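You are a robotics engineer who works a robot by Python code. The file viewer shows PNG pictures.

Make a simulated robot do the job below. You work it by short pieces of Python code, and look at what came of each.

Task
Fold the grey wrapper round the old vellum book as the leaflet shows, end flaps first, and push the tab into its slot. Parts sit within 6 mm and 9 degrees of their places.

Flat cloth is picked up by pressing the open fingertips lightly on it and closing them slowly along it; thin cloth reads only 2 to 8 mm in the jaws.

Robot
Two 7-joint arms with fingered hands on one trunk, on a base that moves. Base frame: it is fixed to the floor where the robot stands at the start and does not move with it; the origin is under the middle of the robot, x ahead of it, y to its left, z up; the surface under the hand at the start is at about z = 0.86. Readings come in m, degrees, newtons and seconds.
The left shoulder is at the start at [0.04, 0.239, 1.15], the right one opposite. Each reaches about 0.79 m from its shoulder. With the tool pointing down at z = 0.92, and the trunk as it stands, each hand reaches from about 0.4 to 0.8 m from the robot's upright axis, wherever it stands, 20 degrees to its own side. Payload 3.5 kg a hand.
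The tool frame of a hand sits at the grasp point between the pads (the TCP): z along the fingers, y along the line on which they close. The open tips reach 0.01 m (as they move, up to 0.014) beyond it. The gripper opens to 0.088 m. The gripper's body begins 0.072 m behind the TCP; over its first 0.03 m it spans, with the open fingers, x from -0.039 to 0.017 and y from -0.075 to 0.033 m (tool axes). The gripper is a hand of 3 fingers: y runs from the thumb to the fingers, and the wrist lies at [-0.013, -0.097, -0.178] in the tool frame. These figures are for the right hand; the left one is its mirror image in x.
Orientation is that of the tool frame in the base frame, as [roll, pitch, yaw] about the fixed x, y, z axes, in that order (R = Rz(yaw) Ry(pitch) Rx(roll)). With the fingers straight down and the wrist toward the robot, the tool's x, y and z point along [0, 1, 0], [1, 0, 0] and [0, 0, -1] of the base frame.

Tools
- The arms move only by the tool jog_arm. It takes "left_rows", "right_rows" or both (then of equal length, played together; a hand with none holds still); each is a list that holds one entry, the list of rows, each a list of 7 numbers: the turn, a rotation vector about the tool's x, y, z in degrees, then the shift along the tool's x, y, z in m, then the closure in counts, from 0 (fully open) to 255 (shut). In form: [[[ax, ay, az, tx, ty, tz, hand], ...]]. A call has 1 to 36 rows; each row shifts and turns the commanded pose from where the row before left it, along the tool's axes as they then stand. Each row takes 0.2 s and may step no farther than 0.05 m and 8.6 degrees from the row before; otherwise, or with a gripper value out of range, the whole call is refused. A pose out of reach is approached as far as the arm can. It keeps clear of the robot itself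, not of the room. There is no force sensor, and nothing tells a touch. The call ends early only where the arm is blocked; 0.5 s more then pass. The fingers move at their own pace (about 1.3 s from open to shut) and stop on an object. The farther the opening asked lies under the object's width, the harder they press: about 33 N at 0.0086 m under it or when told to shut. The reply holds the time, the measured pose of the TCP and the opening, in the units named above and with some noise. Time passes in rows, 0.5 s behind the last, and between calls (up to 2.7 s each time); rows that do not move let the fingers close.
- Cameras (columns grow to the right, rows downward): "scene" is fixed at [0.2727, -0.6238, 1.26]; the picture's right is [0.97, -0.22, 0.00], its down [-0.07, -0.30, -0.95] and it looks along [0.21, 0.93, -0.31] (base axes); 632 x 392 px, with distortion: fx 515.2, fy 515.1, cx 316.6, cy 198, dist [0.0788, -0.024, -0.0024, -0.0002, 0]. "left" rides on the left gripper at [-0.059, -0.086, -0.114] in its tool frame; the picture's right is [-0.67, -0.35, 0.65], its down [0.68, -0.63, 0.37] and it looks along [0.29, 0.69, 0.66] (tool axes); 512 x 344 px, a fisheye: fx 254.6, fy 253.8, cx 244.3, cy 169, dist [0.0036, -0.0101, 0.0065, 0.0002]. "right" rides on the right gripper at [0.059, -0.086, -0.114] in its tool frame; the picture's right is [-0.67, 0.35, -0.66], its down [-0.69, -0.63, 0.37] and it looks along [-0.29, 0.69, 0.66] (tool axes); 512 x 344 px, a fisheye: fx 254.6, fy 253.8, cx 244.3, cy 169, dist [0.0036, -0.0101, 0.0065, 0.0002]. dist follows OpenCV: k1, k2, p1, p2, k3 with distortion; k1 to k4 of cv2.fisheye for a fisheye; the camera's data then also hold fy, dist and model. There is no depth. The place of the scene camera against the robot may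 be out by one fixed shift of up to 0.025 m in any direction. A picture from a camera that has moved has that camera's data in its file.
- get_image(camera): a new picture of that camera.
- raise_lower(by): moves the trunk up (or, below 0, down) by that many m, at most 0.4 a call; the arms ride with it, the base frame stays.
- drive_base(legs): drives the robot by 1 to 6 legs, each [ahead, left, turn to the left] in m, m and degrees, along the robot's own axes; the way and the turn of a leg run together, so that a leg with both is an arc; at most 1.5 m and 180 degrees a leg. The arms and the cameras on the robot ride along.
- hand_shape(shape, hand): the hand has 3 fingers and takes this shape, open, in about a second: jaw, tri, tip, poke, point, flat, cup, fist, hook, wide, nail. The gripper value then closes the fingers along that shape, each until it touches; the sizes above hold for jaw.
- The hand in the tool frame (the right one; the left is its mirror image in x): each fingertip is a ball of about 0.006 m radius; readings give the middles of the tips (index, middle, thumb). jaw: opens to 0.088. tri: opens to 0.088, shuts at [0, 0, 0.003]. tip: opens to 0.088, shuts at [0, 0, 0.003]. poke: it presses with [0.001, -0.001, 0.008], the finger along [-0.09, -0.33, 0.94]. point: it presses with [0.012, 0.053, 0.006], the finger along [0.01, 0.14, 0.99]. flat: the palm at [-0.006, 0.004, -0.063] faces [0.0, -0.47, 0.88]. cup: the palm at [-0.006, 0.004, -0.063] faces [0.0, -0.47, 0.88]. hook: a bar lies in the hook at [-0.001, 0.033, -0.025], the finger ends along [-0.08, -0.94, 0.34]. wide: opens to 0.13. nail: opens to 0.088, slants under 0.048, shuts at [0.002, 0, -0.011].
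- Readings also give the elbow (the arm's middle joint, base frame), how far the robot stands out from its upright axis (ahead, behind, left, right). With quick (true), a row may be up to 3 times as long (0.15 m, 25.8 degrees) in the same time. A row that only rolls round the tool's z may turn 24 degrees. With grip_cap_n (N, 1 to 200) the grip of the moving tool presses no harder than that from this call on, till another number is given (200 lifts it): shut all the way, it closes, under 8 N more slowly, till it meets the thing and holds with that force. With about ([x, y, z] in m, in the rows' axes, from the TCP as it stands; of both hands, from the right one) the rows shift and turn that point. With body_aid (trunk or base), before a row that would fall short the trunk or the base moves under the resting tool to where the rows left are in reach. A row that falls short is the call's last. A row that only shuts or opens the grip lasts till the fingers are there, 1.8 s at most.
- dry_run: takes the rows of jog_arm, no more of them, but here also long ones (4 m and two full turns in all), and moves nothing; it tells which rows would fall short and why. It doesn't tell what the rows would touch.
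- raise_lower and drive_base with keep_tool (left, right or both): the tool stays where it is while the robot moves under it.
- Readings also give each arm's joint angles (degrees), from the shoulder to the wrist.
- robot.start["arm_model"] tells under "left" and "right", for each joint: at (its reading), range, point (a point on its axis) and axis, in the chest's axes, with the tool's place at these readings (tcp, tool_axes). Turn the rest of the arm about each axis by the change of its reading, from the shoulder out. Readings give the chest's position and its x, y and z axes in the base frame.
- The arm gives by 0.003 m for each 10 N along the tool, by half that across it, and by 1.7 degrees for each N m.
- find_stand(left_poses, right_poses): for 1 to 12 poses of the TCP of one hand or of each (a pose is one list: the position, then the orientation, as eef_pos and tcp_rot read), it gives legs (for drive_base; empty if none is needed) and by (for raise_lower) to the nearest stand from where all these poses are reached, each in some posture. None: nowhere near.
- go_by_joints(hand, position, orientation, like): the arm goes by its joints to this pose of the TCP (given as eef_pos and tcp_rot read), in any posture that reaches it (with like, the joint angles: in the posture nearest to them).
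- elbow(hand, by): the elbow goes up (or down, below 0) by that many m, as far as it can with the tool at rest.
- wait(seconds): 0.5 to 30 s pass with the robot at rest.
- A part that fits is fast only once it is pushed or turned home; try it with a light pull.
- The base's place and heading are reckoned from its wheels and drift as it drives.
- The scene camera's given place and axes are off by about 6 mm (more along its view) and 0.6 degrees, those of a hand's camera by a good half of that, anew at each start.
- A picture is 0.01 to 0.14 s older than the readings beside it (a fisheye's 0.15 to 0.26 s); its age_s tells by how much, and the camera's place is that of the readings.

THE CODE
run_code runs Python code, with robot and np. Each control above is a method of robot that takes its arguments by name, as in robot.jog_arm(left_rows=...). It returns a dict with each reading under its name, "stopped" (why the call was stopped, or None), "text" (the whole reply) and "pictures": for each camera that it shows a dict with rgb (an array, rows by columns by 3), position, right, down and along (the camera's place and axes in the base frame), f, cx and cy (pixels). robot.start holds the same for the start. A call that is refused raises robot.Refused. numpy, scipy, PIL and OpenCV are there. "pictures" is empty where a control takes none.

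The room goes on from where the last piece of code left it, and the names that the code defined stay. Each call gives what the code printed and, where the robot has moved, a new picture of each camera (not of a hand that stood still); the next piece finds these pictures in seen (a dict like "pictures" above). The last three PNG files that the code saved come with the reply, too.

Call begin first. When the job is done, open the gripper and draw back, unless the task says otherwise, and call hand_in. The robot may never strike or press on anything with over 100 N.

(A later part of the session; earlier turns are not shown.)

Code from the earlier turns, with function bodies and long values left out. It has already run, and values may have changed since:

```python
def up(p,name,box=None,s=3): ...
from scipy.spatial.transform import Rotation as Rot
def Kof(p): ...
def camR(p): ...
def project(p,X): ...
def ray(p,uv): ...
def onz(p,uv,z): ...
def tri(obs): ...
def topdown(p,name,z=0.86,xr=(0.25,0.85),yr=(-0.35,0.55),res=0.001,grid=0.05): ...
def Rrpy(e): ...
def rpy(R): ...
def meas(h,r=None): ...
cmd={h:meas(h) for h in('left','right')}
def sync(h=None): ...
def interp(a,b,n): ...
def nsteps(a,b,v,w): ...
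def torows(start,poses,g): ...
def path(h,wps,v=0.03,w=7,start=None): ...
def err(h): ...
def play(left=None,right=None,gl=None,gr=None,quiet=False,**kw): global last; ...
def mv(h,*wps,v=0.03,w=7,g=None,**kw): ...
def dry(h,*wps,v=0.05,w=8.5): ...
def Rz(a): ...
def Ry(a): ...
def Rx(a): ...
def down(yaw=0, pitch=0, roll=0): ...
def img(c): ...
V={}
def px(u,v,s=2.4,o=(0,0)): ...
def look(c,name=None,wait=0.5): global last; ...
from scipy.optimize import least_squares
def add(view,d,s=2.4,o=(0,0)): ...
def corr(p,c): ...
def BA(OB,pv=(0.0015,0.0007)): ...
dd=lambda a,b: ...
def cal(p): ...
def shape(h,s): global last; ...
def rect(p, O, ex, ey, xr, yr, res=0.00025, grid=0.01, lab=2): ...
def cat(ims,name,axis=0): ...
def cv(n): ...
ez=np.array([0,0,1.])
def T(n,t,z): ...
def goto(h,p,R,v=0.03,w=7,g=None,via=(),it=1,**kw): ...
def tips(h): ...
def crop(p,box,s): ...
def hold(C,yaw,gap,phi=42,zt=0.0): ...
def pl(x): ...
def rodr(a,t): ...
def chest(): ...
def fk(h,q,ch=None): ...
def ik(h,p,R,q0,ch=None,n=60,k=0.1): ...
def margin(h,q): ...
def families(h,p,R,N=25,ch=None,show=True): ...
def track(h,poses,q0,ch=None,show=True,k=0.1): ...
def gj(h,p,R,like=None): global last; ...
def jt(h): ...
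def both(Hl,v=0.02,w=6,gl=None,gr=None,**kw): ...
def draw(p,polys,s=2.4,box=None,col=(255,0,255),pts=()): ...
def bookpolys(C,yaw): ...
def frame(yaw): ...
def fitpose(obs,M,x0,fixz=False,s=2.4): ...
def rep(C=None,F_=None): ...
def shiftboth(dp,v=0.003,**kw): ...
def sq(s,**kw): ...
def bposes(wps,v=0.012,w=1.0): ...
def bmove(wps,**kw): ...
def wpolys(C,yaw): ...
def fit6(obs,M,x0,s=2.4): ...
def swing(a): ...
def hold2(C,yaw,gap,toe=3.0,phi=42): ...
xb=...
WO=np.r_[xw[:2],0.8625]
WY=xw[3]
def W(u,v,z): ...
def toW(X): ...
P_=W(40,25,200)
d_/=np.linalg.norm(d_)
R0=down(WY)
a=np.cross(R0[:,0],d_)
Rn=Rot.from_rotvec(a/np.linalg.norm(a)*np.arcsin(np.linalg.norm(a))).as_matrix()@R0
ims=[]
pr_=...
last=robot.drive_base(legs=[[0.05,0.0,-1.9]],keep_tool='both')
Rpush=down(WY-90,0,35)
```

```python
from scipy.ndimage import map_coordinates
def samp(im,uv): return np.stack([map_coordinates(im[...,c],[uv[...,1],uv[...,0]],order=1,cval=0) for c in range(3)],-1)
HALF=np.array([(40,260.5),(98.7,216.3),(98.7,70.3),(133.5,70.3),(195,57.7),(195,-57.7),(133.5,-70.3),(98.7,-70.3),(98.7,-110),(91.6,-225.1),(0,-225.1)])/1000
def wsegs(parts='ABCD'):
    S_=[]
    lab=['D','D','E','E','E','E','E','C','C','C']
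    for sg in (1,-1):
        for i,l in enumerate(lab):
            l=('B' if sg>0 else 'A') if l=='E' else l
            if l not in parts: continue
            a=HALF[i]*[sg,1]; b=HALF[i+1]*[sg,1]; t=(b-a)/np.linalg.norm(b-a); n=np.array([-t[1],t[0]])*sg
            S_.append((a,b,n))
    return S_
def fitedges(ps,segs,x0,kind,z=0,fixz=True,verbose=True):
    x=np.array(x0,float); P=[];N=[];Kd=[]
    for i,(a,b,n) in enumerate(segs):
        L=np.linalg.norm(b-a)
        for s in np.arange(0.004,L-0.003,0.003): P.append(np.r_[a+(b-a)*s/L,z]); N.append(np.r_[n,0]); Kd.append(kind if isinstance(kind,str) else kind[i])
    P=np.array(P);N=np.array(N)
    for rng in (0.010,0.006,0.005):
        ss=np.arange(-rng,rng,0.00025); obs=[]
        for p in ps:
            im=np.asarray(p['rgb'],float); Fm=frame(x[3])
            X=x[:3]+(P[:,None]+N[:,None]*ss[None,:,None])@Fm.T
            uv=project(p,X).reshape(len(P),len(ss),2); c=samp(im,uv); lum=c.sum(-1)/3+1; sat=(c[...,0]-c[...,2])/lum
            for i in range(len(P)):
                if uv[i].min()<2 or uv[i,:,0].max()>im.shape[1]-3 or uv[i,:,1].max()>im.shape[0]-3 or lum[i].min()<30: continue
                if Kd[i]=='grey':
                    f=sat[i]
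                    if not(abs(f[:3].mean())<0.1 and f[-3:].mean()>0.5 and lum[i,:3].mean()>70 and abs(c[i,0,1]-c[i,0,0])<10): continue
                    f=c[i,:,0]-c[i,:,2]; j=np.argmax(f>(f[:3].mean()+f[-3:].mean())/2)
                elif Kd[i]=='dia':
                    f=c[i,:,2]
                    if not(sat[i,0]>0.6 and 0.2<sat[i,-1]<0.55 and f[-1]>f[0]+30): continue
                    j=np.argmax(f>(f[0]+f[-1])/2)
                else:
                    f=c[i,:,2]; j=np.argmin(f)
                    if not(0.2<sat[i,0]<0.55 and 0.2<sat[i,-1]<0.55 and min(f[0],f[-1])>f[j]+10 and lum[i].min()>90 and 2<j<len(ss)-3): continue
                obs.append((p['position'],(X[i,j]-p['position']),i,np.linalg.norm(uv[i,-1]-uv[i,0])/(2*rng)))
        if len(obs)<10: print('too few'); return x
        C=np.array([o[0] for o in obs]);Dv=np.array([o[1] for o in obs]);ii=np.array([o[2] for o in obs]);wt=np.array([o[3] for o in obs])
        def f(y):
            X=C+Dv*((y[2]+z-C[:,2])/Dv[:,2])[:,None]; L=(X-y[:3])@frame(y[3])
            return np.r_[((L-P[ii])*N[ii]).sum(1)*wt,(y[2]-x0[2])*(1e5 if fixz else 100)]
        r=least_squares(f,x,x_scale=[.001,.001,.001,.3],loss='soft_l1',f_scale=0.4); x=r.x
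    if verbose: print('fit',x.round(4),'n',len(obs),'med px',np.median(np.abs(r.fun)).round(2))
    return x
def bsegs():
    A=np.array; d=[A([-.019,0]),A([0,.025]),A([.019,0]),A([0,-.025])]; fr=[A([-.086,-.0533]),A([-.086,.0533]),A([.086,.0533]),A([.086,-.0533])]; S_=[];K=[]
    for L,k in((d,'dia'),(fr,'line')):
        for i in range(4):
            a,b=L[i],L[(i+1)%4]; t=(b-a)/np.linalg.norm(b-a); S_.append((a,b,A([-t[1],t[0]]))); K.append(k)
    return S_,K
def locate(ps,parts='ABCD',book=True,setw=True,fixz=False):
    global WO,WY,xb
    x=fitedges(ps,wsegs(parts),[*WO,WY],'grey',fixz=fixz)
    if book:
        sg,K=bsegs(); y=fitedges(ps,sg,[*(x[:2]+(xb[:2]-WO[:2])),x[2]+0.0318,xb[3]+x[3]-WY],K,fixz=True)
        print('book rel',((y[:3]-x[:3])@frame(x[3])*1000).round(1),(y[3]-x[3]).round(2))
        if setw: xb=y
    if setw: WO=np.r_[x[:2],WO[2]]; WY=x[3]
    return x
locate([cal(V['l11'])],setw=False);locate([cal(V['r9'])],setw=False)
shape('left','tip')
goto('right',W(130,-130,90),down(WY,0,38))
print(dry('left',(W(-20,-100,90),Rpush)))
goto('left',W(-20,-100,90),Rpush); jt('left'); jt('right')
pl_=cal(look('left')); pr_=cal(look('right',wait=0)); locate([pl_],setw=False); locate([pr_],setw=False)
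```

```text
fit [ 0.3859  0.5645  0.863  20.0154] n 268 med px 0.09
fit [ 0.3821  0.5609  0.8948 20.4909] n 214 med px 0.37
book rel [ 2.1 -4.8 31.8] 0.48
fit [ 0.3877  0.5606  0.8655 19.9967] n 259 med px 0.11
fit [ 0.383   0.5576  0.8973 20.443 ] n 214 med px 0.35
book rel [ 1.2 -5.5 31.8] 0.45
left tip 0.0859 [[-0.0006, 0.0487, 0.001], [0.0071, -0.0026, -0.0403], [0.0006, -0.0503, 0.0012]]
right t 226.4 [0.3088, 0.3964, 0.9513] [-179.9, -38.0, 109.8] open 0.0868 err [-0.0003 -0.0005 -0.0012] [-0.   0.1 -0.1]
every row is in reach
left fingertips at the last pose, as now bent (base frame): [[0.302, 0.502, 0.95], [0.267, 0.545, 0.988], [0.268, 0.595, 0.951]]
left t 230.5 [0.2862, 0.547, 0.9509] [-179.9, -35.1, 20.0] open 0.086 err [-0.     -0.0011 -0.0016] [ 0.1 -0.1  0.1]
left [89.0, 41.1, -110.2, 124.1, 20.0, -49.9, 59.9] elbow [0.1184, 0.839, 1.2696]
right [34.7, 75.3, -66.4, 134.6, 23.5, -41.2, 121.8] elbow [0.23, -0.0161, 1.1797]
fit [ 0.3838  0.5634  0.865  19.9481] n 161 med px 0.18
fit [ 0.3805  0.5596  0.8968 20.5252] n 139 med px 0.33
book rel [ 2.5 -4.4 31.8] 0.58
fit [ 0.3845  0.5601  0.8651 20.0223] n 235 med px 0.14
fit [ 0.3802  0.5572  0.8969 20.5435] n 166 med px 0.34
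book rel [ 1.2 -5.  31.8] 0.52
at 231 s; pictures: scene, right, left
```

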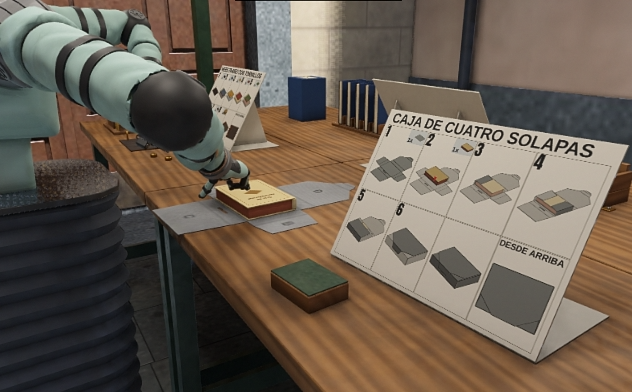

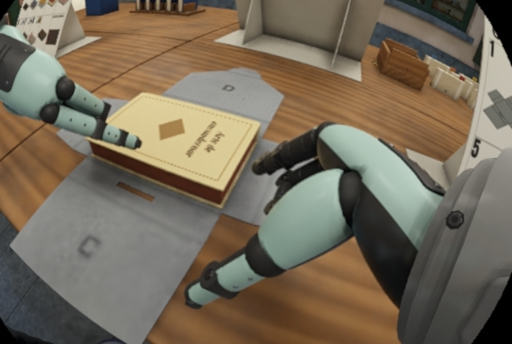

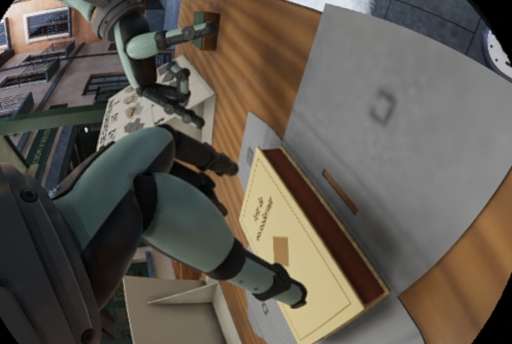

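```python
locate([pl_,pr_])
goto('right',W(80,-142,20),down(WY,0,38),v=0.02)
mv('right',(W(80,-142,3),None),v=0.003); print(toW(tips('right')))
Rpush=down(WY-90,0,35)
goto('left',W(-4,-84,17),Rpush,v=0.015,via=[(W(-4,-90,40),Rpush)]); print(toW(tips('left')))
for dv in (9,4,3):
    mv('left',(cmd['left'][0]+frame(WY)[:,1]*dv/1000,None),v=0.002,quiet=True)
    pr_=cal(look('right',wait=0)); print(toW(tips('left'))[[0,2]].tolist()); locate([pr_],setw=False)
```

```text
fit [ 0.3853  0.5617  0.8637 19.8899] n 388 med px 0.25
fit [ 0.3819  0.5592  0.8955 20.1337] n 318 med px 0.37
book rel [ 1.2 -4.1 31.8] 0.24
right t 233.4 [0.2796, 0.4389, 0.8841] [179.8, -37.7, 109.9] open 0.0868 err [0.0006 0.0008 0.0016] [-0.2 -0.3 -0.1]
right t 235.1 [0.2785, 0.4373, 0.8676] [-179.9, -37.8, 110.0] open 0.0869 err [-0.0005 -0.0008  0.0021] [-0.2  0.   0.2]
[[  78.9  -93.9    4.7]
 [ 110.7 -145.8   33. ]
 [  79.3 -193.5    5.1]]
left t 237.5 [0.3061, 0.5355, 0.8782] [179.7, -34.9, 19.7] open 0.0859 err [ 0.0011 -0.0014 -0.0013] [-0.3  0.  -0.4]
[[  46.4  -83.7   14.7]
 [  -5.2 -100.6   52.8]
 [ -52.6  -81.9   14.8]]
[[45.0, -74.8, 14.5], [-54.0, -73.0, 14.6]]
fit [ 0.3853  0.5589  0.8652 20.0945] n 137 med px 0.12
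fit [ 0.3812  0.5566  0.897  20.2992] n 95 med px 0.26
book rel [ 0.7 -4.7 31.8] 0.2
[[46.6, -70.5, 16.3], [-53.1, -70.1, 15.1]]
fit [ 0.384   0.5615  0.8659 20.0527] n 134 med px 0.12
fit [ 0.3812  0.5595  0.8977 20.1894] n 94 med px 0.24
book rel [ 0.9 -3.4 31.8] 0.14
[[45.2, -67.2, 16.3], [-53.9, -66.9, 15.6]]
fit [ 0.3843  0.5615  0.8656 20.0341] n 131 med px 0.13
fit [ 0.3852  0.5603  0.8974 19.6048] n 91 med px 0.28
book rel [ 1.5  0.5 31.8] -0.43
at 241 s; pictures: scene, right, left
```

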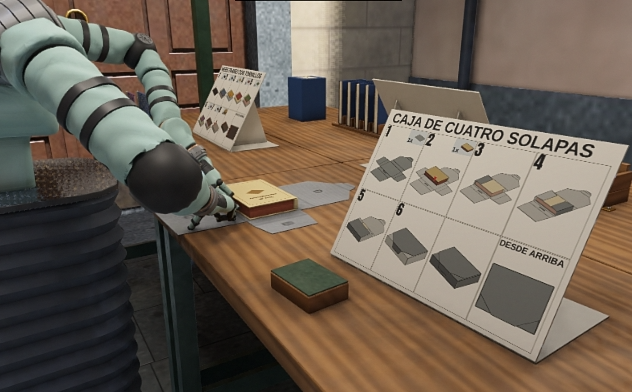

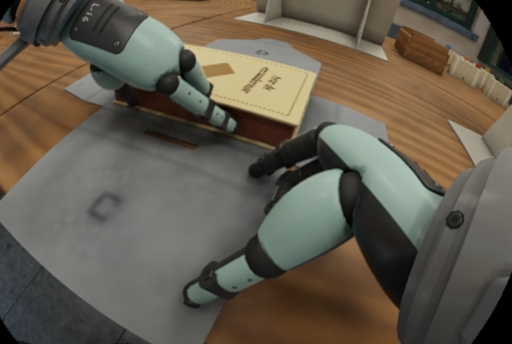

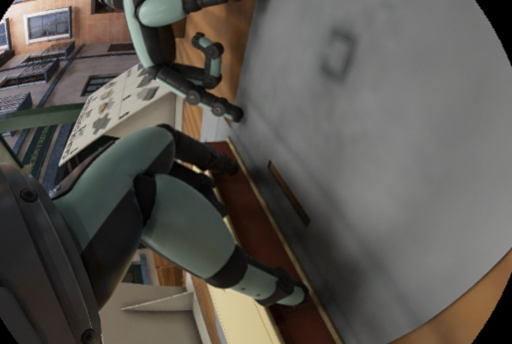

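```python
mv('left',(cmd['left'][0]-frame(WY)[:,1]*0.012,None),(W(-20,-90,80),None),v=0.012)
shape('left','nail')
TH=np.array([0,-0.0354,-0.0062])
def at(pt,R,off): return (np.asarray(pt)-R@off,R)
RA=down(WY-90,18)
print(dry('left',at(W(-210,0,70),RA,TH),at(W(-210,0,14),RA,TH)))
goto('left',*at(W(-210,0,60),RA,TH),g=90); jt('left')
pl_=cal(look('left')); locate([pl_],setw=False)
goto('left',*at(W(-210,0,13),RA,TH),v=0.01); print(last['left_fingertips'])
for z in (10,8,6,4):
    mv('left',at(W(-210,0,z),RA,TH),quiet=True); print(z,toW(tips('left'))[2],err('left'))
pl_=cal(look('left')); draw(pl_,wpolys(WO+ez*0.001,WY),s=4,box=(150,100,450,344),pts=tips('left')).save('a.png')
```

```text
left t 245.1 [0.2945, 0.5497, 0.9435] [179.6, -34.9, 19.8] open 0.0864 err [ 0.0006 -0.0002  0.001 ] [-0.3 -0.  -0.3]
left nail 0.0864 [[-0.0002, 0.0503, 0.0017], [0.0071, -0.0026, -0.0403], [0.0002, -0.0502, 0.0019]]
every row is in reach
left fingertips at the last pose, as now bent (base frame): [[0.344, 0.68, 0.895], [0.33, 0.742, 0.919], [0.312, 0.77, 0.865]]
left t 249.2 [0.3253, 0.7275, 0.9261] [162.2, 0.2, 19.8] open 0.0574 err [-0.0007  0.0018 -0.0014] [ 0.1  0.3 -0.1]
left [84.1, 51.0, -119.4, 74.3, -2.9, 53.1, 44.9] elbow [0.0738, 0.884, 1.2598]
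fit [ 0.3865  0.5641  0.8633 19.7943] n 160 med px 0.19
fit [ 0.3898  0.5587  0.8951 19.4103] n 141 med px 0.14
book rel [ 6.2  1.3 31.8] -0.38
left t 252.1 [0.3259, 0.7266, 0.8827] [162.0, -0.3, 19.9] open 0.0574 err [-0.0001  0.0009  0.0022] [ 0.1 -0.3  0. ]
[[-0.0006, 0.0338, -0.0054], [0.0076, -0.0029, -0.0386], [0.0006, -0.0338, -0.0051]]
10 [-209.6    0.7    9.5] (array([-0.0004,  0.0014,  0.0001]), array([ 0.1, -0.2,  0. ]))
8 [-2.096e+02  1.000e-01  9.500e+00] (array([-0.001 ,  0.0012,  0.0021]), array([ 0.1, -0.2,  0. ]))
6 [-209.9   -0.4    5.9] (array([-0.0015,  0.0013,  0.0005]), array([ 0.1, -0.2,  0. ]))
4 [-210.4    1.4    3.9] (array([-0.    ,  0.0024,  0.0005]), array([ 0.1, -0.2,  0. ]))
at 255 s; pictures: scene, right, left, a.png
```

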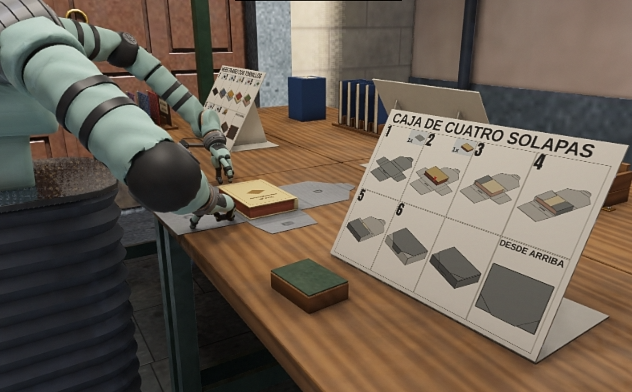

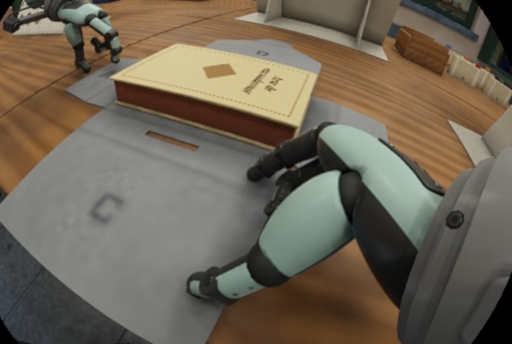

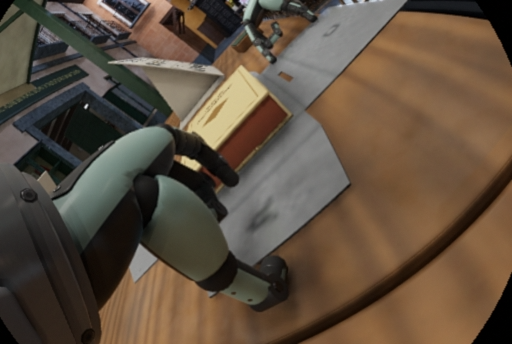

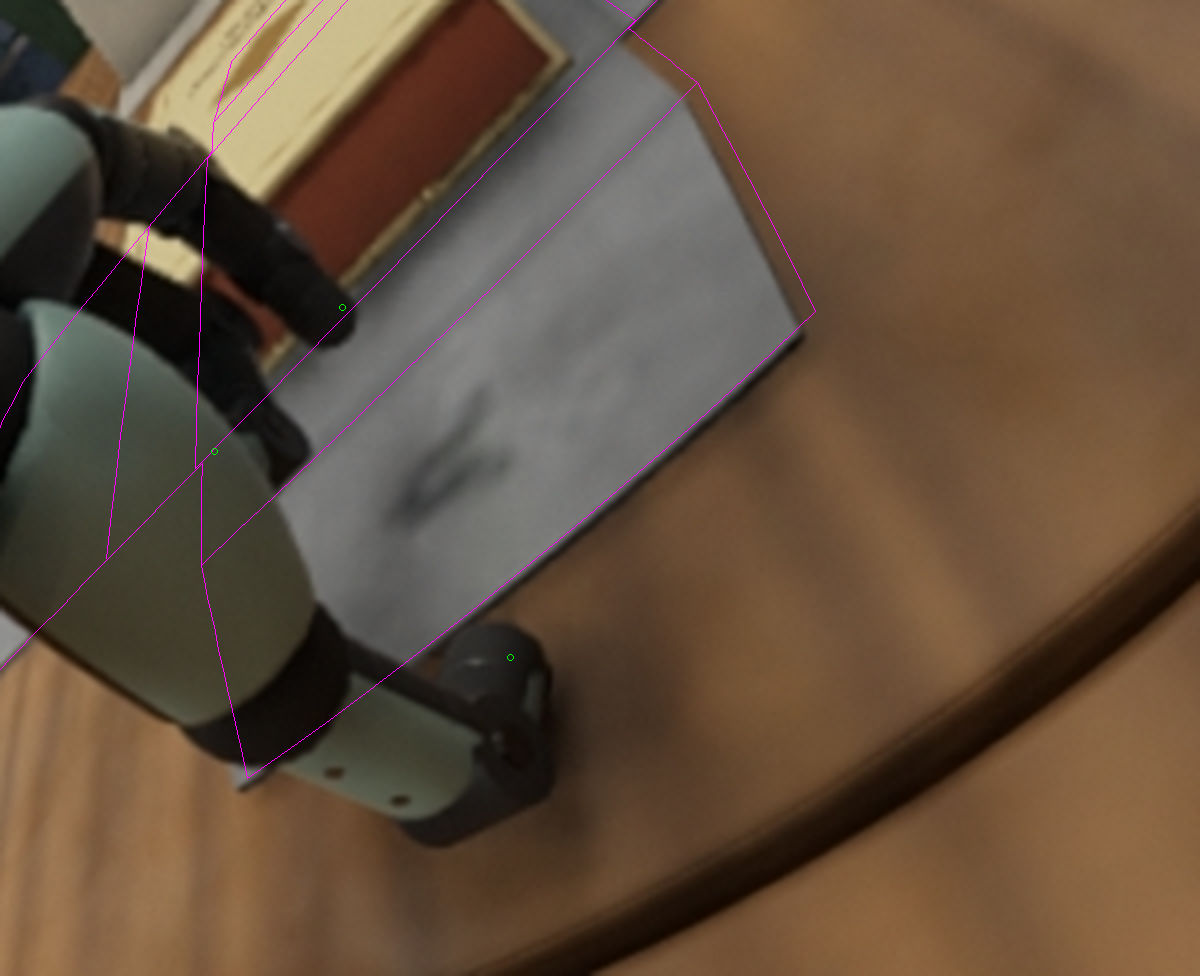

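```python
for z in (2.5,1.0):
    mv('left',at(W(-210,0,z),RA,TH),quiet=True); print(z,toW(tips('left'))[2],err('left'),last['left_fingertips'][2])
ims=[]
for u_ in (-202,-199,-196.5):
    mv('left',at(W(u_,0,1.0),RA,TH),v=0.002,quiet=True); print(u_,toW(tips('left'))[2],err('left'),last['left_fingertips'][2])
    pl_=cal(look('left')); ims.append(crop(pl_,(190,160,370,330),3))
cat(ims,'a.png',1)
pr_=cal(look('right',wait=0)); up(pr_,'b.png',(30,10,190,130),6)
```

```text
2.5 [-210.3    0.3    4.2] (array([-0.0011,  0.0019,  0.0023]), array([ 0.1, -0.2, -0.1])) [0.0006, -0.0338, -0.0051]
1.0 [-210.4   -0.4    4.7] (array([-0.0008,  0.0014,  0.0025]), array([ 0.2, -0.2,  0.1])) [-0.0001, -0.0339, -0.007]
-202 [-206.4   -0.3    3.1] (array([-0.0011,  0.0037,  0.0027]), array([0.5, 0.1, 0.2])) [-0.0004, -0.0361, -0.0055]
-199 [-201.5   -0.9    3.8] (array([-0.0012,  0.0023,  0.0029]), array([0.3, 0.1, 0.1])) [-0.0005, -0.0354, -0.0059]
-196.5 [-201.1   -1.4    4.9] (array([-0.0023,  0.0041,  0.004 ]), array([0.3, 0. , 0.2])) [-0.0005, -0.0354, -0.0059]
at 264 s; pictures: scene, left, a.png, b.png
```

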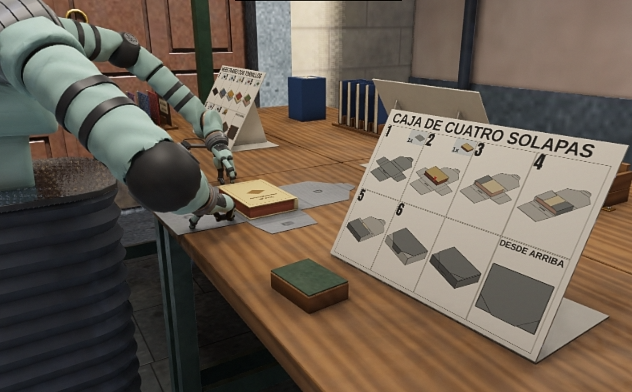

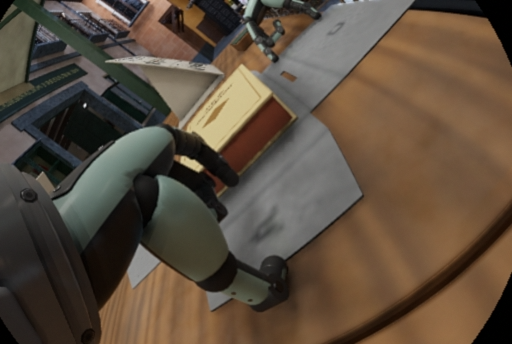

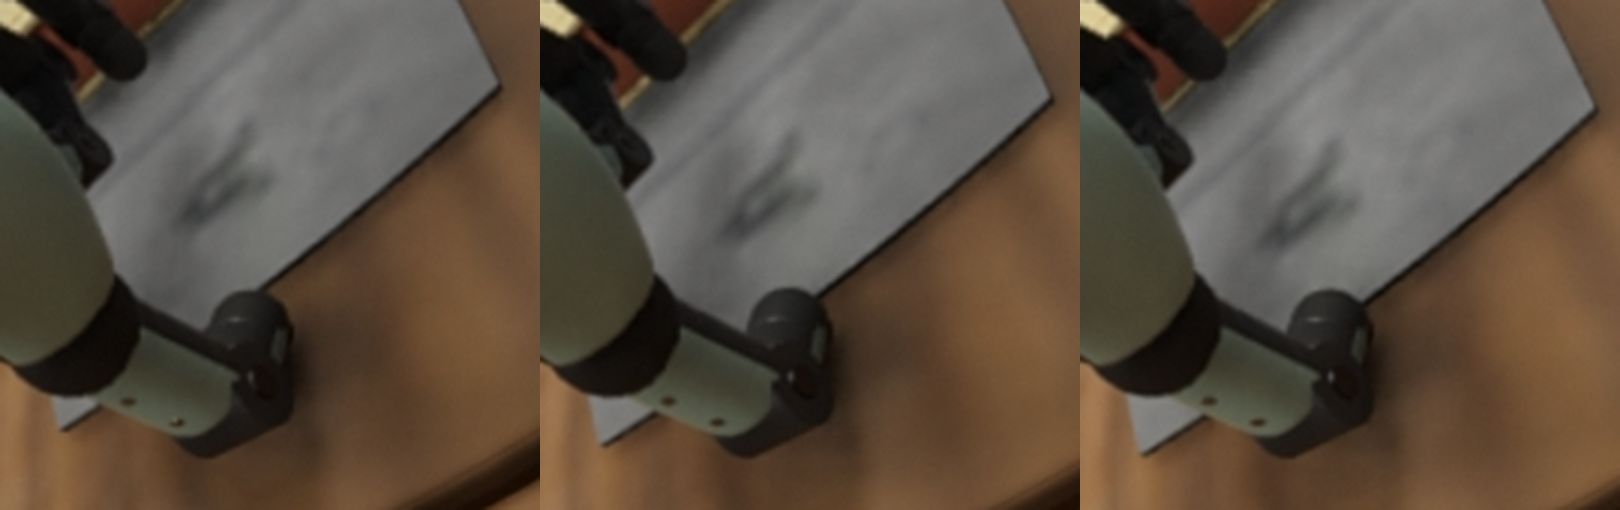

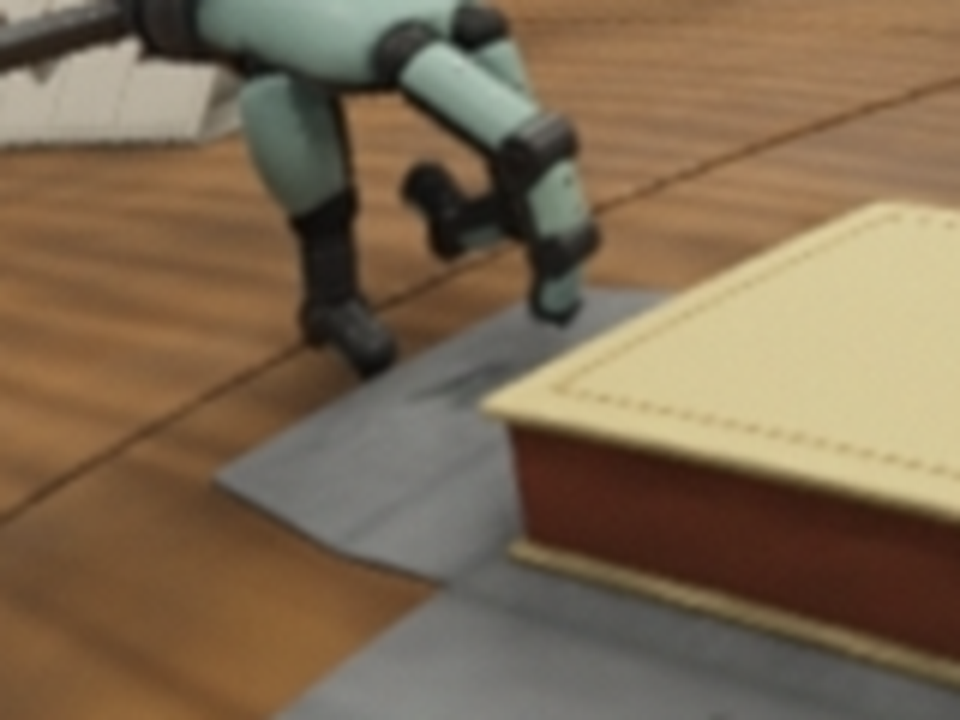

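```python
ims=[];im2=[]
def snap(tag=''):
    global pl_,pr_
    pl_=cal(look('left',wait=0)); pr_=cal(look('right',wait=0)); ims.append(crop(pl_,(190,140,390,330),2.5)); im2.append(crop(pr_,(50,30,175,130),4))
    print(tag,toW(tips('left'))[2],err('left'),last['left_fingertips'][2])
mv('left',at(W(-193.5,0,2.0),RA,TH),v=0.001,quiet=True); snap()
mv('left',at(W(-193.5,0,7),RA,TH),v=0.001,quiet=True); snap()
mv('left',at(W(-192.5,0,15),RA,TH),v=0.002,quiet=True); snap()
cat(ims,'a.png',1);cat(im2,'b.png',1)
```

```text
[-197.1   -1.4    6.4] (array([-0.0021,  0.0028,  0.0045]), array([0.3, 0. , 0.2])) [-0.0002, -0.0357, -0.006]
 [-198.1   -0.7    5.9] (array([-0.0018,  0.004 , -0.0009]), array([ 0.2, -0. ,  0.2])) [-0.0002, -0.0357, -0.006]
 [-197.7    0.3   16.2] (array([-0.0011,  0.0055,  0.0007]), array([ 0.2, -0. ,  0.2])) [-0.0004, -0.035, -0.0065]
at 271 s; pictures: scene, left, a.png, b.png
```

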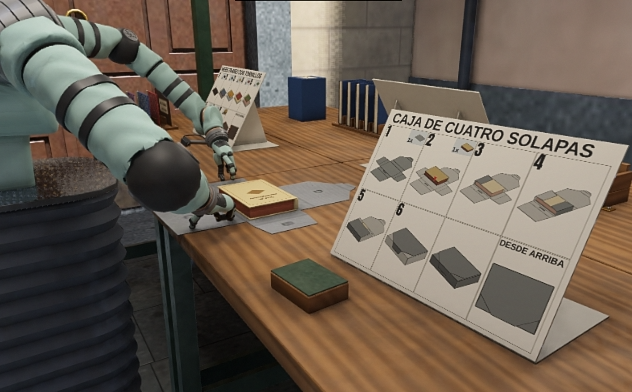

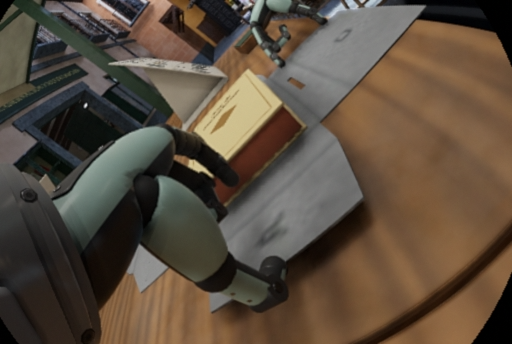

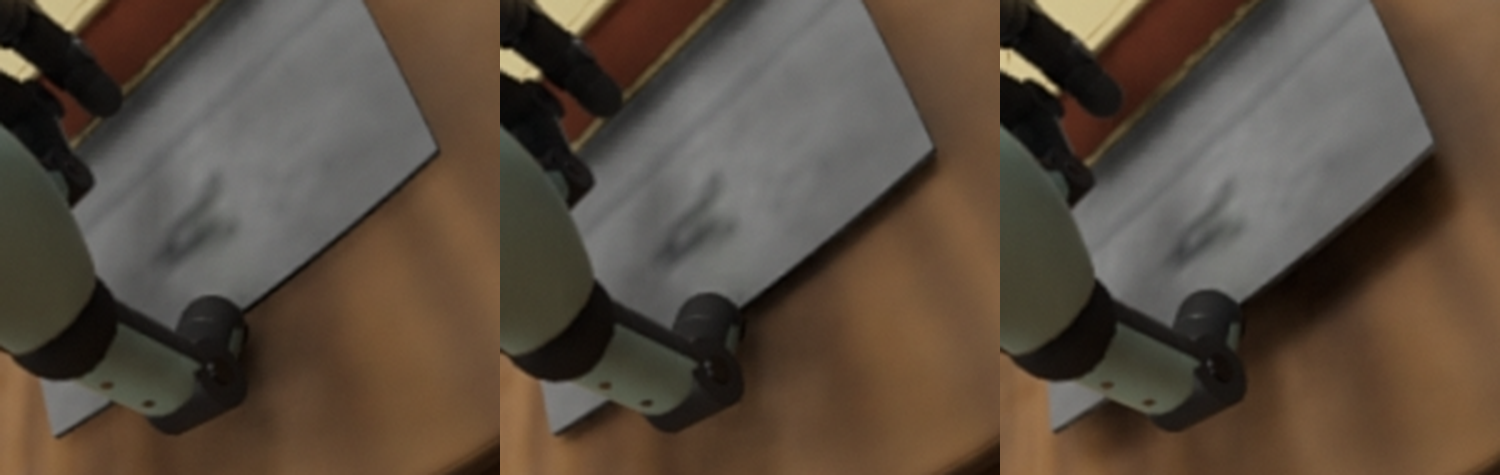

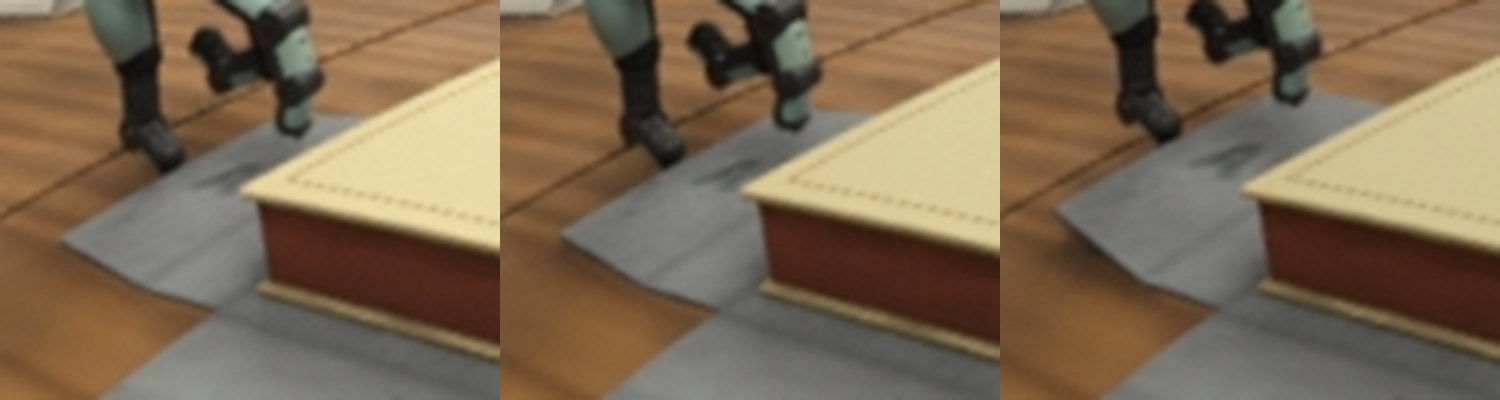

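```python
ims=[];im2=[]
def snap(tag='',b1=(150,60,420,340),b2=(30,10,190,140)):
    global pl_,pr_
    pl_=cal(look('left',wait=0)); pr_=cal(look('right',wait=0)); ims.append(crop(pl_,b1,1.8)); im2.append(crop(pr_,b2,3))
    print(tag,toW(tips('left'))[2],err('left'),last['left_fingertips'][2])
def arcA(th): return at(W(-133.5-61.5*np.cos(np.radians(th))+1.5,0,4+61.5*np.sin(np.radians(th))),RA,TH)
mv('left',*[arcA(t) for t in range(14,34,4)],v=0.005,quiet=True); snap()
mv('left',*[arcA(t) for t in range(34,54,4)],v=0.005,quiet=True); snap()
mv('left',(cmd['left'][0]+frame(WY)@[-0.03,0,0.012],None),v=0.005,quiet=True); last=robot.wait(seconds=1.0); snap()
cat(ims,'a.png',1);cat(im2,'b.png',1)
```

```text
[-190.1   -1.2   39.8] (array([-0.0019,  0.0047,  0.0035]), array([ 0.2, -0. ,  0.2])) [-0.0009, -0.0348, -0.0075]
 [-173.7   -1.5   52.7] (array([-0.001 ,  0.0022,  0.0014]), array([0.2, 0.1, 0.1])) [-0.0012, -0.0352, -0.0062]
 [-202.7   -1.4   63.3] (array([-0.0013,  0.0012,  0.0006]), array([-0.1, -0. ,  0.1])) [-0.0005, -0.0352, -0.0057]
at 279 s; pictures: scene, right, left, a.png, b.png
```

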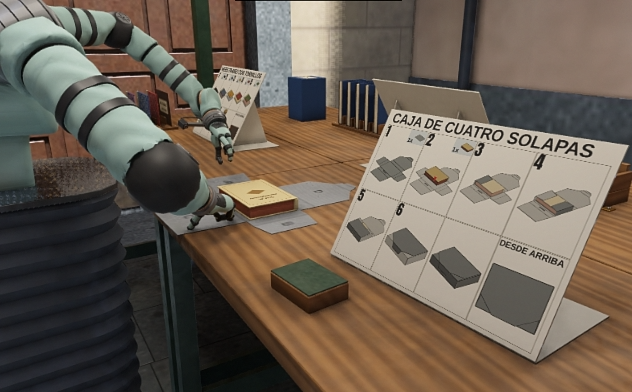

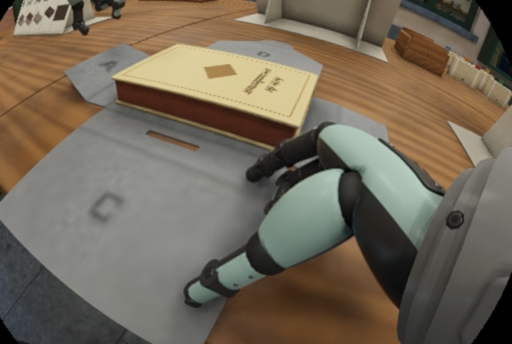

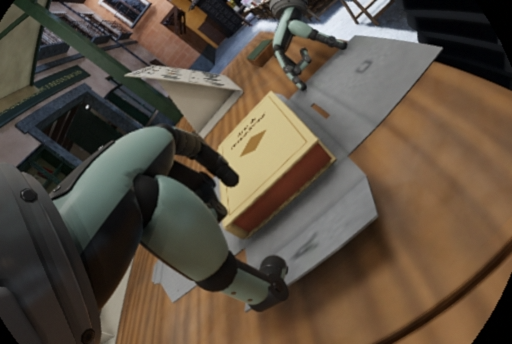

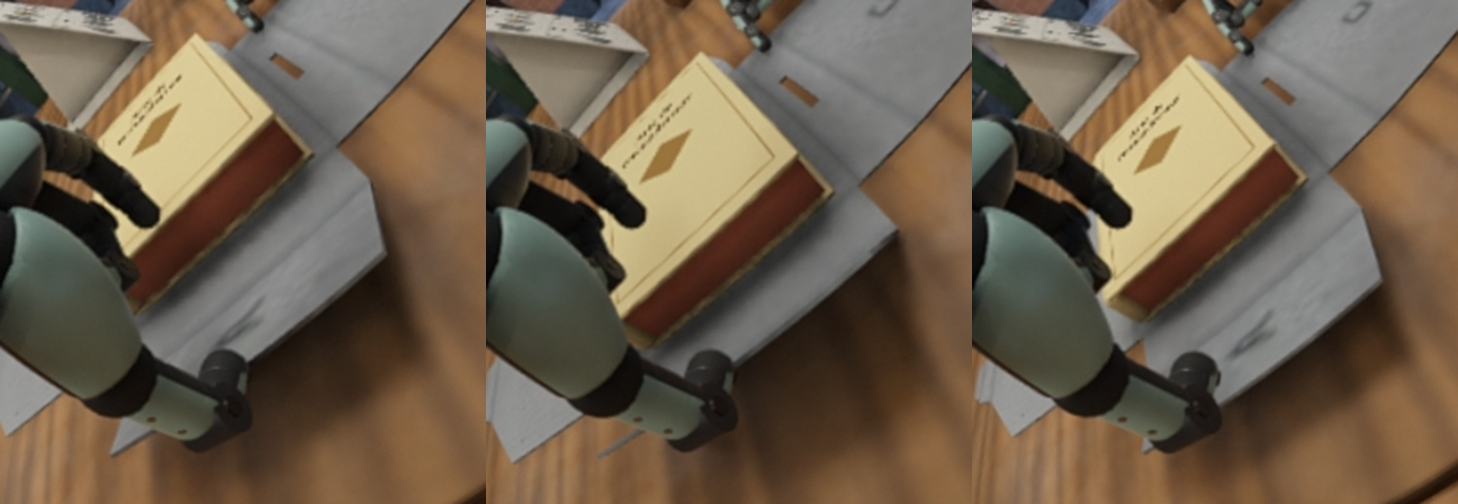

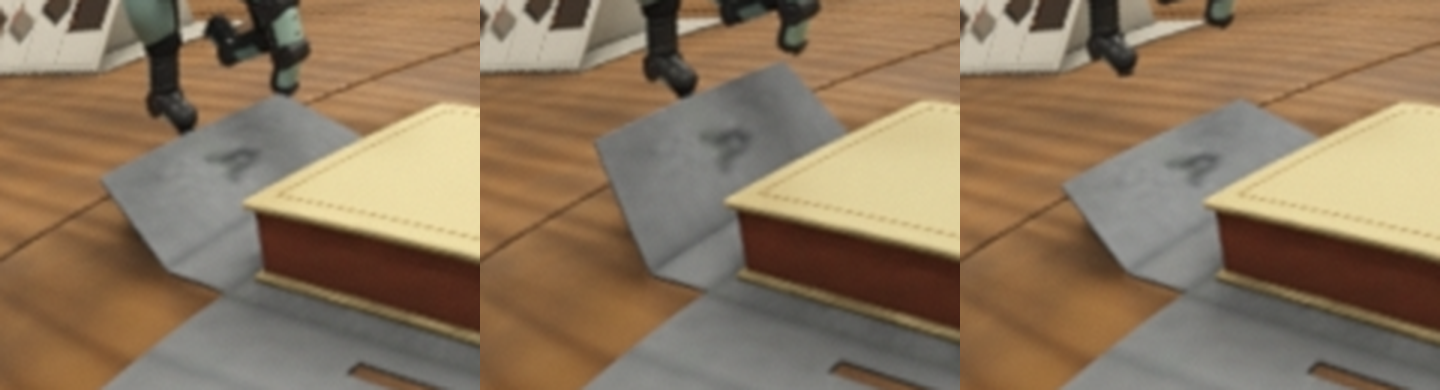

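```python
# flap model: hinge distance, panel lengths, half widths at the panel ends (mm)
FL={'A':(np.array([-1,0]),98,[35.5,61.5],[70.3,70.3,57.7]),'B':(np.array([1,0]),98,[35.5,61.5],[70.3,70.3,57.7]),
    'C':(np.array([0,-1]),72.5,[37.5,115.2],[98.7,98.7,91.6]),'D':(np.array([0,1]),73,[40,147.5,25.5,11],[98.7,98.7,40,31,21])}
ZC=-1.0
def chain(f,ang):
    d,h,L,_=FL[f]; P=[np.array([h,ZC])]; t=0
    for l,a in zip(L,ang): t+=a; P.append(P[-1]+l*np.array([np.cos(np.radians(t)),np.sin(np.radians(t))]))
    return np.array(P)
def fpt(f,r,z,s): 
    d=FL[f][0]; e=np.array([0,1]) if f in 'AB' else np.array([1,0]); q=d*r+e*s; return W(q[0],q[1],z)
def fpolys(f,ang):
    P=chain(f,ang); w=FL[f][3]; out=[[fpt(f,*P[i],-w[i]),fpt(f,*P[i],w[i])] for i in range(len(P))]
    for sg in(-1,1):
        L=[fpt(f,*P[i],sg*w[i]) for i in range(len(P))]
        if f=='D':
            L.insert(2,fpt(f,*(P[1]+(P[2]-P[1])*0.70),sg*98.7)); L.insert(5,fpt(f,*P[3],sg*23))
        out.append(L)
    return out
def fitflap(f,obs,a0,free=None):
    # obs: (picture, joint index, side, pixel)
    a0=np.array(a0,float); free=list(range(len(a0))) if free is None else free
    def g(x):
        a=a0.copy(); a[free]=x; P=chain(f,a); return np.concatenate([project(p,fpt(f,*P[i],sg*FL[f][3][i]))[0]-np.array(uv) for p,i,sg,uv in obs])
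    r=least_squares(g,a0[free]); a=a0.copy(); a[free]=r.x; print(f,a.round(1),'rms',np.sqrt(np.mean(r.fun**2)).round(2),chain(f,a).round(1).tolist()); return a
fitflap('A',[(pr_,2,-1,px(102,187,3,(30,10))),(pr_,2,1,px(280,99,3,(30,10))),(pr_,1,-1,px(168,272,3,(30,10))),(pl_,2,-1,px(409,280,1.8,(150,60))),(pl_,1,-1,px(390,206,1.8,(150,60))),(pl_,2,1,px(169,452,1.8,(150,60)))],[0,25])
p1=pr_; last=robot.wait(seconds=8); p2=cal(look('right',wait=0))
cat([crop(p,(30,10,190,140),4) for p in (p1,p2)],'a.png',1)
```

```text
A [ 6.1 19.1] rms 2.87 [[98.0, -1.0], [133.3, 2.8], [188.9, 29.0]]
at 289 s; pictures: scene, right, a.png
```

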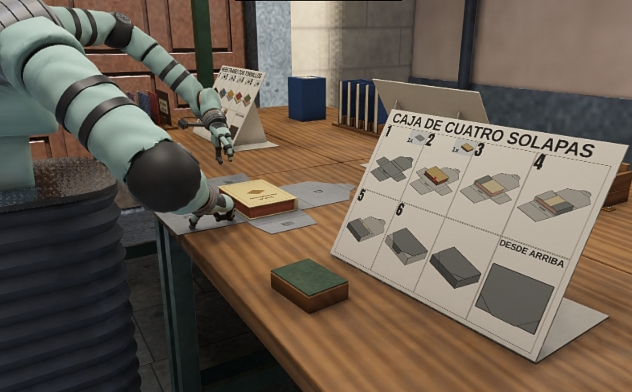

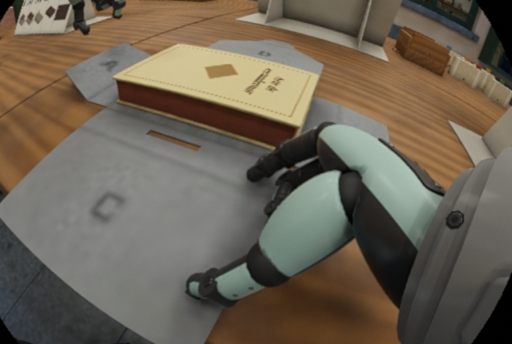

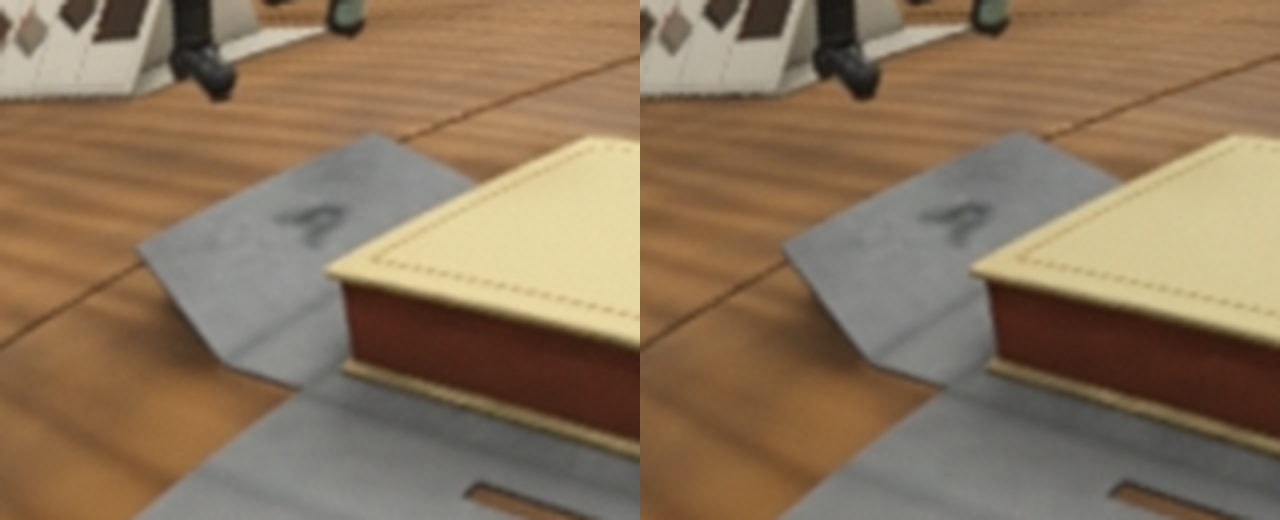

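```python
shape('left','tip')
TP=np.array([0,0,0.002])
def ballpt(f,ang,d,i=1,r=6.8):
    P=chain(f,ang); t=np.radians(sum(ang[:i+1])); e=np.array([np.cos(t),np.sin(t)]); n=np.array([np.sin(t),-np.cos(t)])
    return P[i]+e*d+n*r
def foldpath(f,keys,d0,step=5,r=6.8):
    out=[]; t0=sum(keys[0])
    for a,b in zip(keys[:-1],keys[1:]):
        a=np.array(a,float);b=np.array(b,float); n=int(np.ceil(np.abs(b-a).sum()/step))
        for i in range(1,n+1):
            c=a+(b-a)*i/n; out.append(ballpt(f,c,d0-6*np.radians(c.sum()-t0),r=r))
    return out
RFA=down(WY,0,-50)
print(np.round(foldpath('A',[(5,20),(30,30),(90,36),(91,90)],47,step=20),1).tolist())
b0=ballpt('A',(5,20),47); print(b0)
print(dry('left',at(fpt('A',215,60,0),RFA,TP),at(fpt('A',205,12,0),RFA,TP),at(fpt('A',b0[0],b0[1]-3,0),RFA,TP)))
goto('left',*at(fpt('A',215,50,0),RFA,TP)); jt('left')
goto('left',*at(fpt('A',203,12,0),RFA,TP),v=0.012); print(toW(tips('left')))
ims=[];im2=[]
B1=(150,60,450,340)
mv('left',at(fpt('A',b0[0],b0[1]-3,0),RFA,TP),v=0.005,quiet=True); snap(b1=B1)
pth=foldpath('A',[(5,20),(30,30),(65,34)],47)
play(left=[at(fpt('A',r,z,0),RFA,TP) for r,z in pth],quiet=True); snap(b1=B1); print(pth[-1])
cat(ims,'a.png',1);cat(im2,'b.png',1)
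```

```text
left tip 0.0775 [[0.0003, 0.0478, 0.0019], [0.0076, -0.0029, -0.0386], [-0.0001, -0.0497, 0.001]]
[[169.8, 35.2], [156.3, 50.9], [139.4, 63.0], [120.5, 69.9], [100.9, 71.5], [82.1, 68.0], [73.7, 60.1], [68.5, 50.7], [66.6, 40.8]]
[178.83518195  15.79419422]
every row is in reach
left fingertips at the last pose, as now bent (base frame): [[0.369, 0.748, 0.877], [0.308, 0.764, 0.898], [0.276, 0.715, 0.878]]
left t 296.2 [0.3124, 0.7652, 0.9132] [179.3, 50.0, 109.4] open 0.0783 err [ 0.0007 -0.0001 -0.0006] [ 0.2 -0.4  0. ]
left [53.9, 67.9, -87.1, 96.1, 68.8, 6.8, 65.0] elbow [-0.0445, 0.9394, 1.1917]
left t 297.5 [0.3163, 0.754, 0.8762] [-179.4, 50.3, 110.2] open 0.0783 err [ 0.0005 -0.      0.0004] [-0.4  0.3 -0.2]
[[-201.9   49.8   11.3]
 [-238.9   -2.2   32.5]
 [-203.8  -50.7   13.5]]
 [-179.6  -51.5   12.8] (array([-0.0002, -0.0003, -0.0011]), array([-0.3,  0.3, -0.2])) [0.0, -0.0512, 0.0009]
 [-113.   -48.4   75.2] (array([-0.0005,  0.0001,  0.0004]), array([-0.4,  0.3, -0.2])) [-0.0033, -0.048, 0.0005]
[113.57906079  71.0051772 ]
at 303 s; pictures: scene, left, a.png, b.png
```

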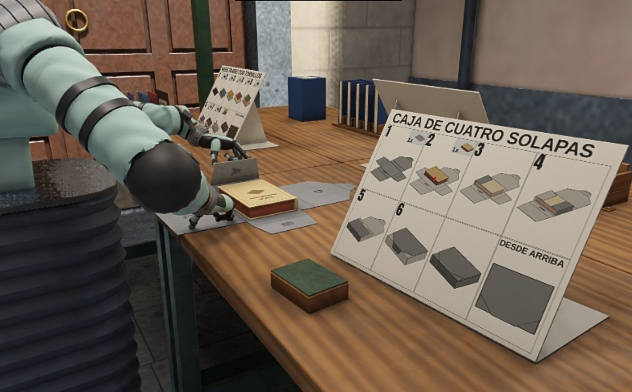

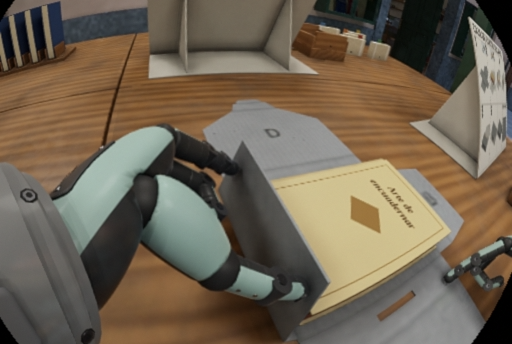

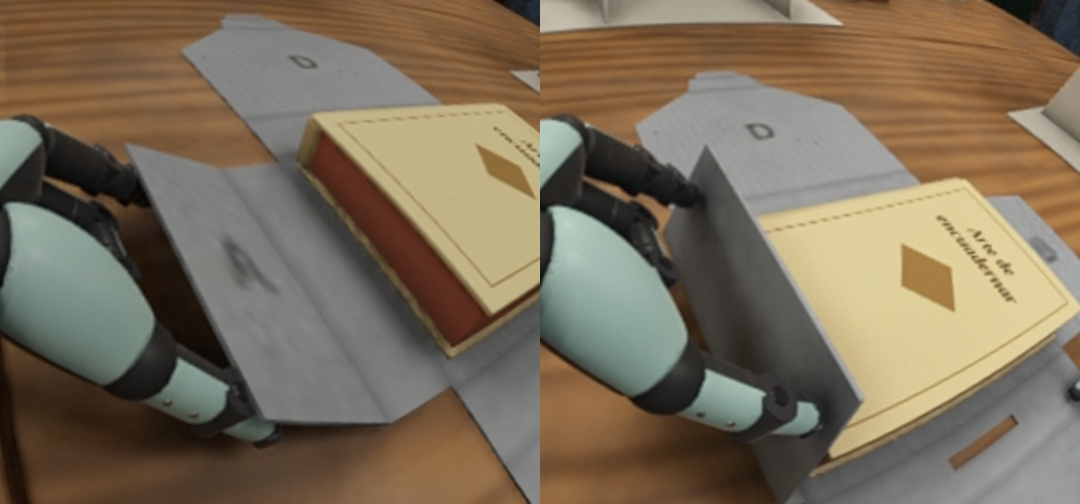

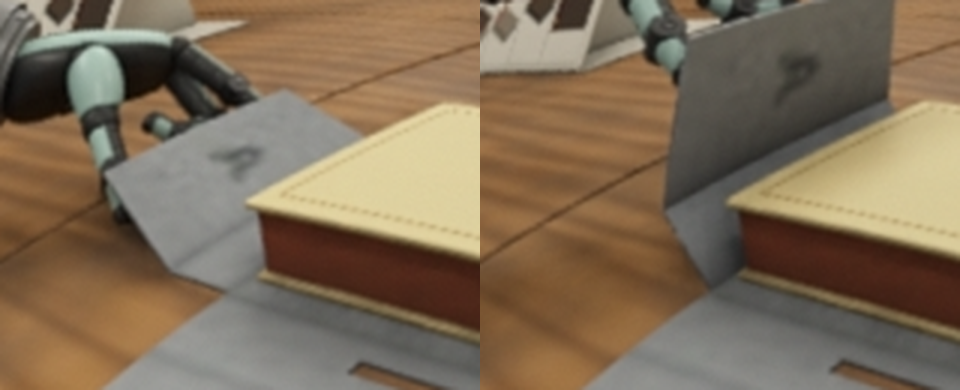

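```python
ims=[];im2=[];B2=(30,0,230,140)
d1=47-6*np.radians(99-25)
pth=foldpath('A',[(65,34),(92,38),(92,90)],d1)
play(left=[at(fpt('A',r,z,0),RFA,TP) for r,z in pth],quiet=True); print(pth[-1])
mv('left',(cmd['left'][0]-ez*0.002,None),quiet=True); snap(b1=B1,b2=B2); print(toW(tips('left')))
last=robot.wait(seconds=3)
cA=cmd['left']
mv('left',(cA[0]+frame(WY)@[-0.012,0,0.03],None),(cA[0]+frame(WY)@[-0.06,0,0.06],None),v=0.005,quiet=True); last=robot.wait(seconds=1); snap(b1=B1,b2=B2)
cat(ims,'a.png',1);cat(im2,'b.png',1)
```

```text
[65.98336856 40.20773832]
 [-66.  -44.4  41.9] (array([0.0002, 0.0007, 0.0012]), array([-0.4,  0.3, -0.1])) [-0.0021, -0.0449, 0.0011]
[[ -66.7   49.8   39.4]
 [-102.7   -2.3   59.5]
 [ -66.   -44.4   41.9]]
 [-129.7  -48.4   99.2] (array([0.001 , 0.0024, 0.    ]), array([-0.4,  0.3, -0.2])) [0.0006, -0.0502, 0.0003]
at 318 s; pictures: scene, right, left, a.png, b.png
```

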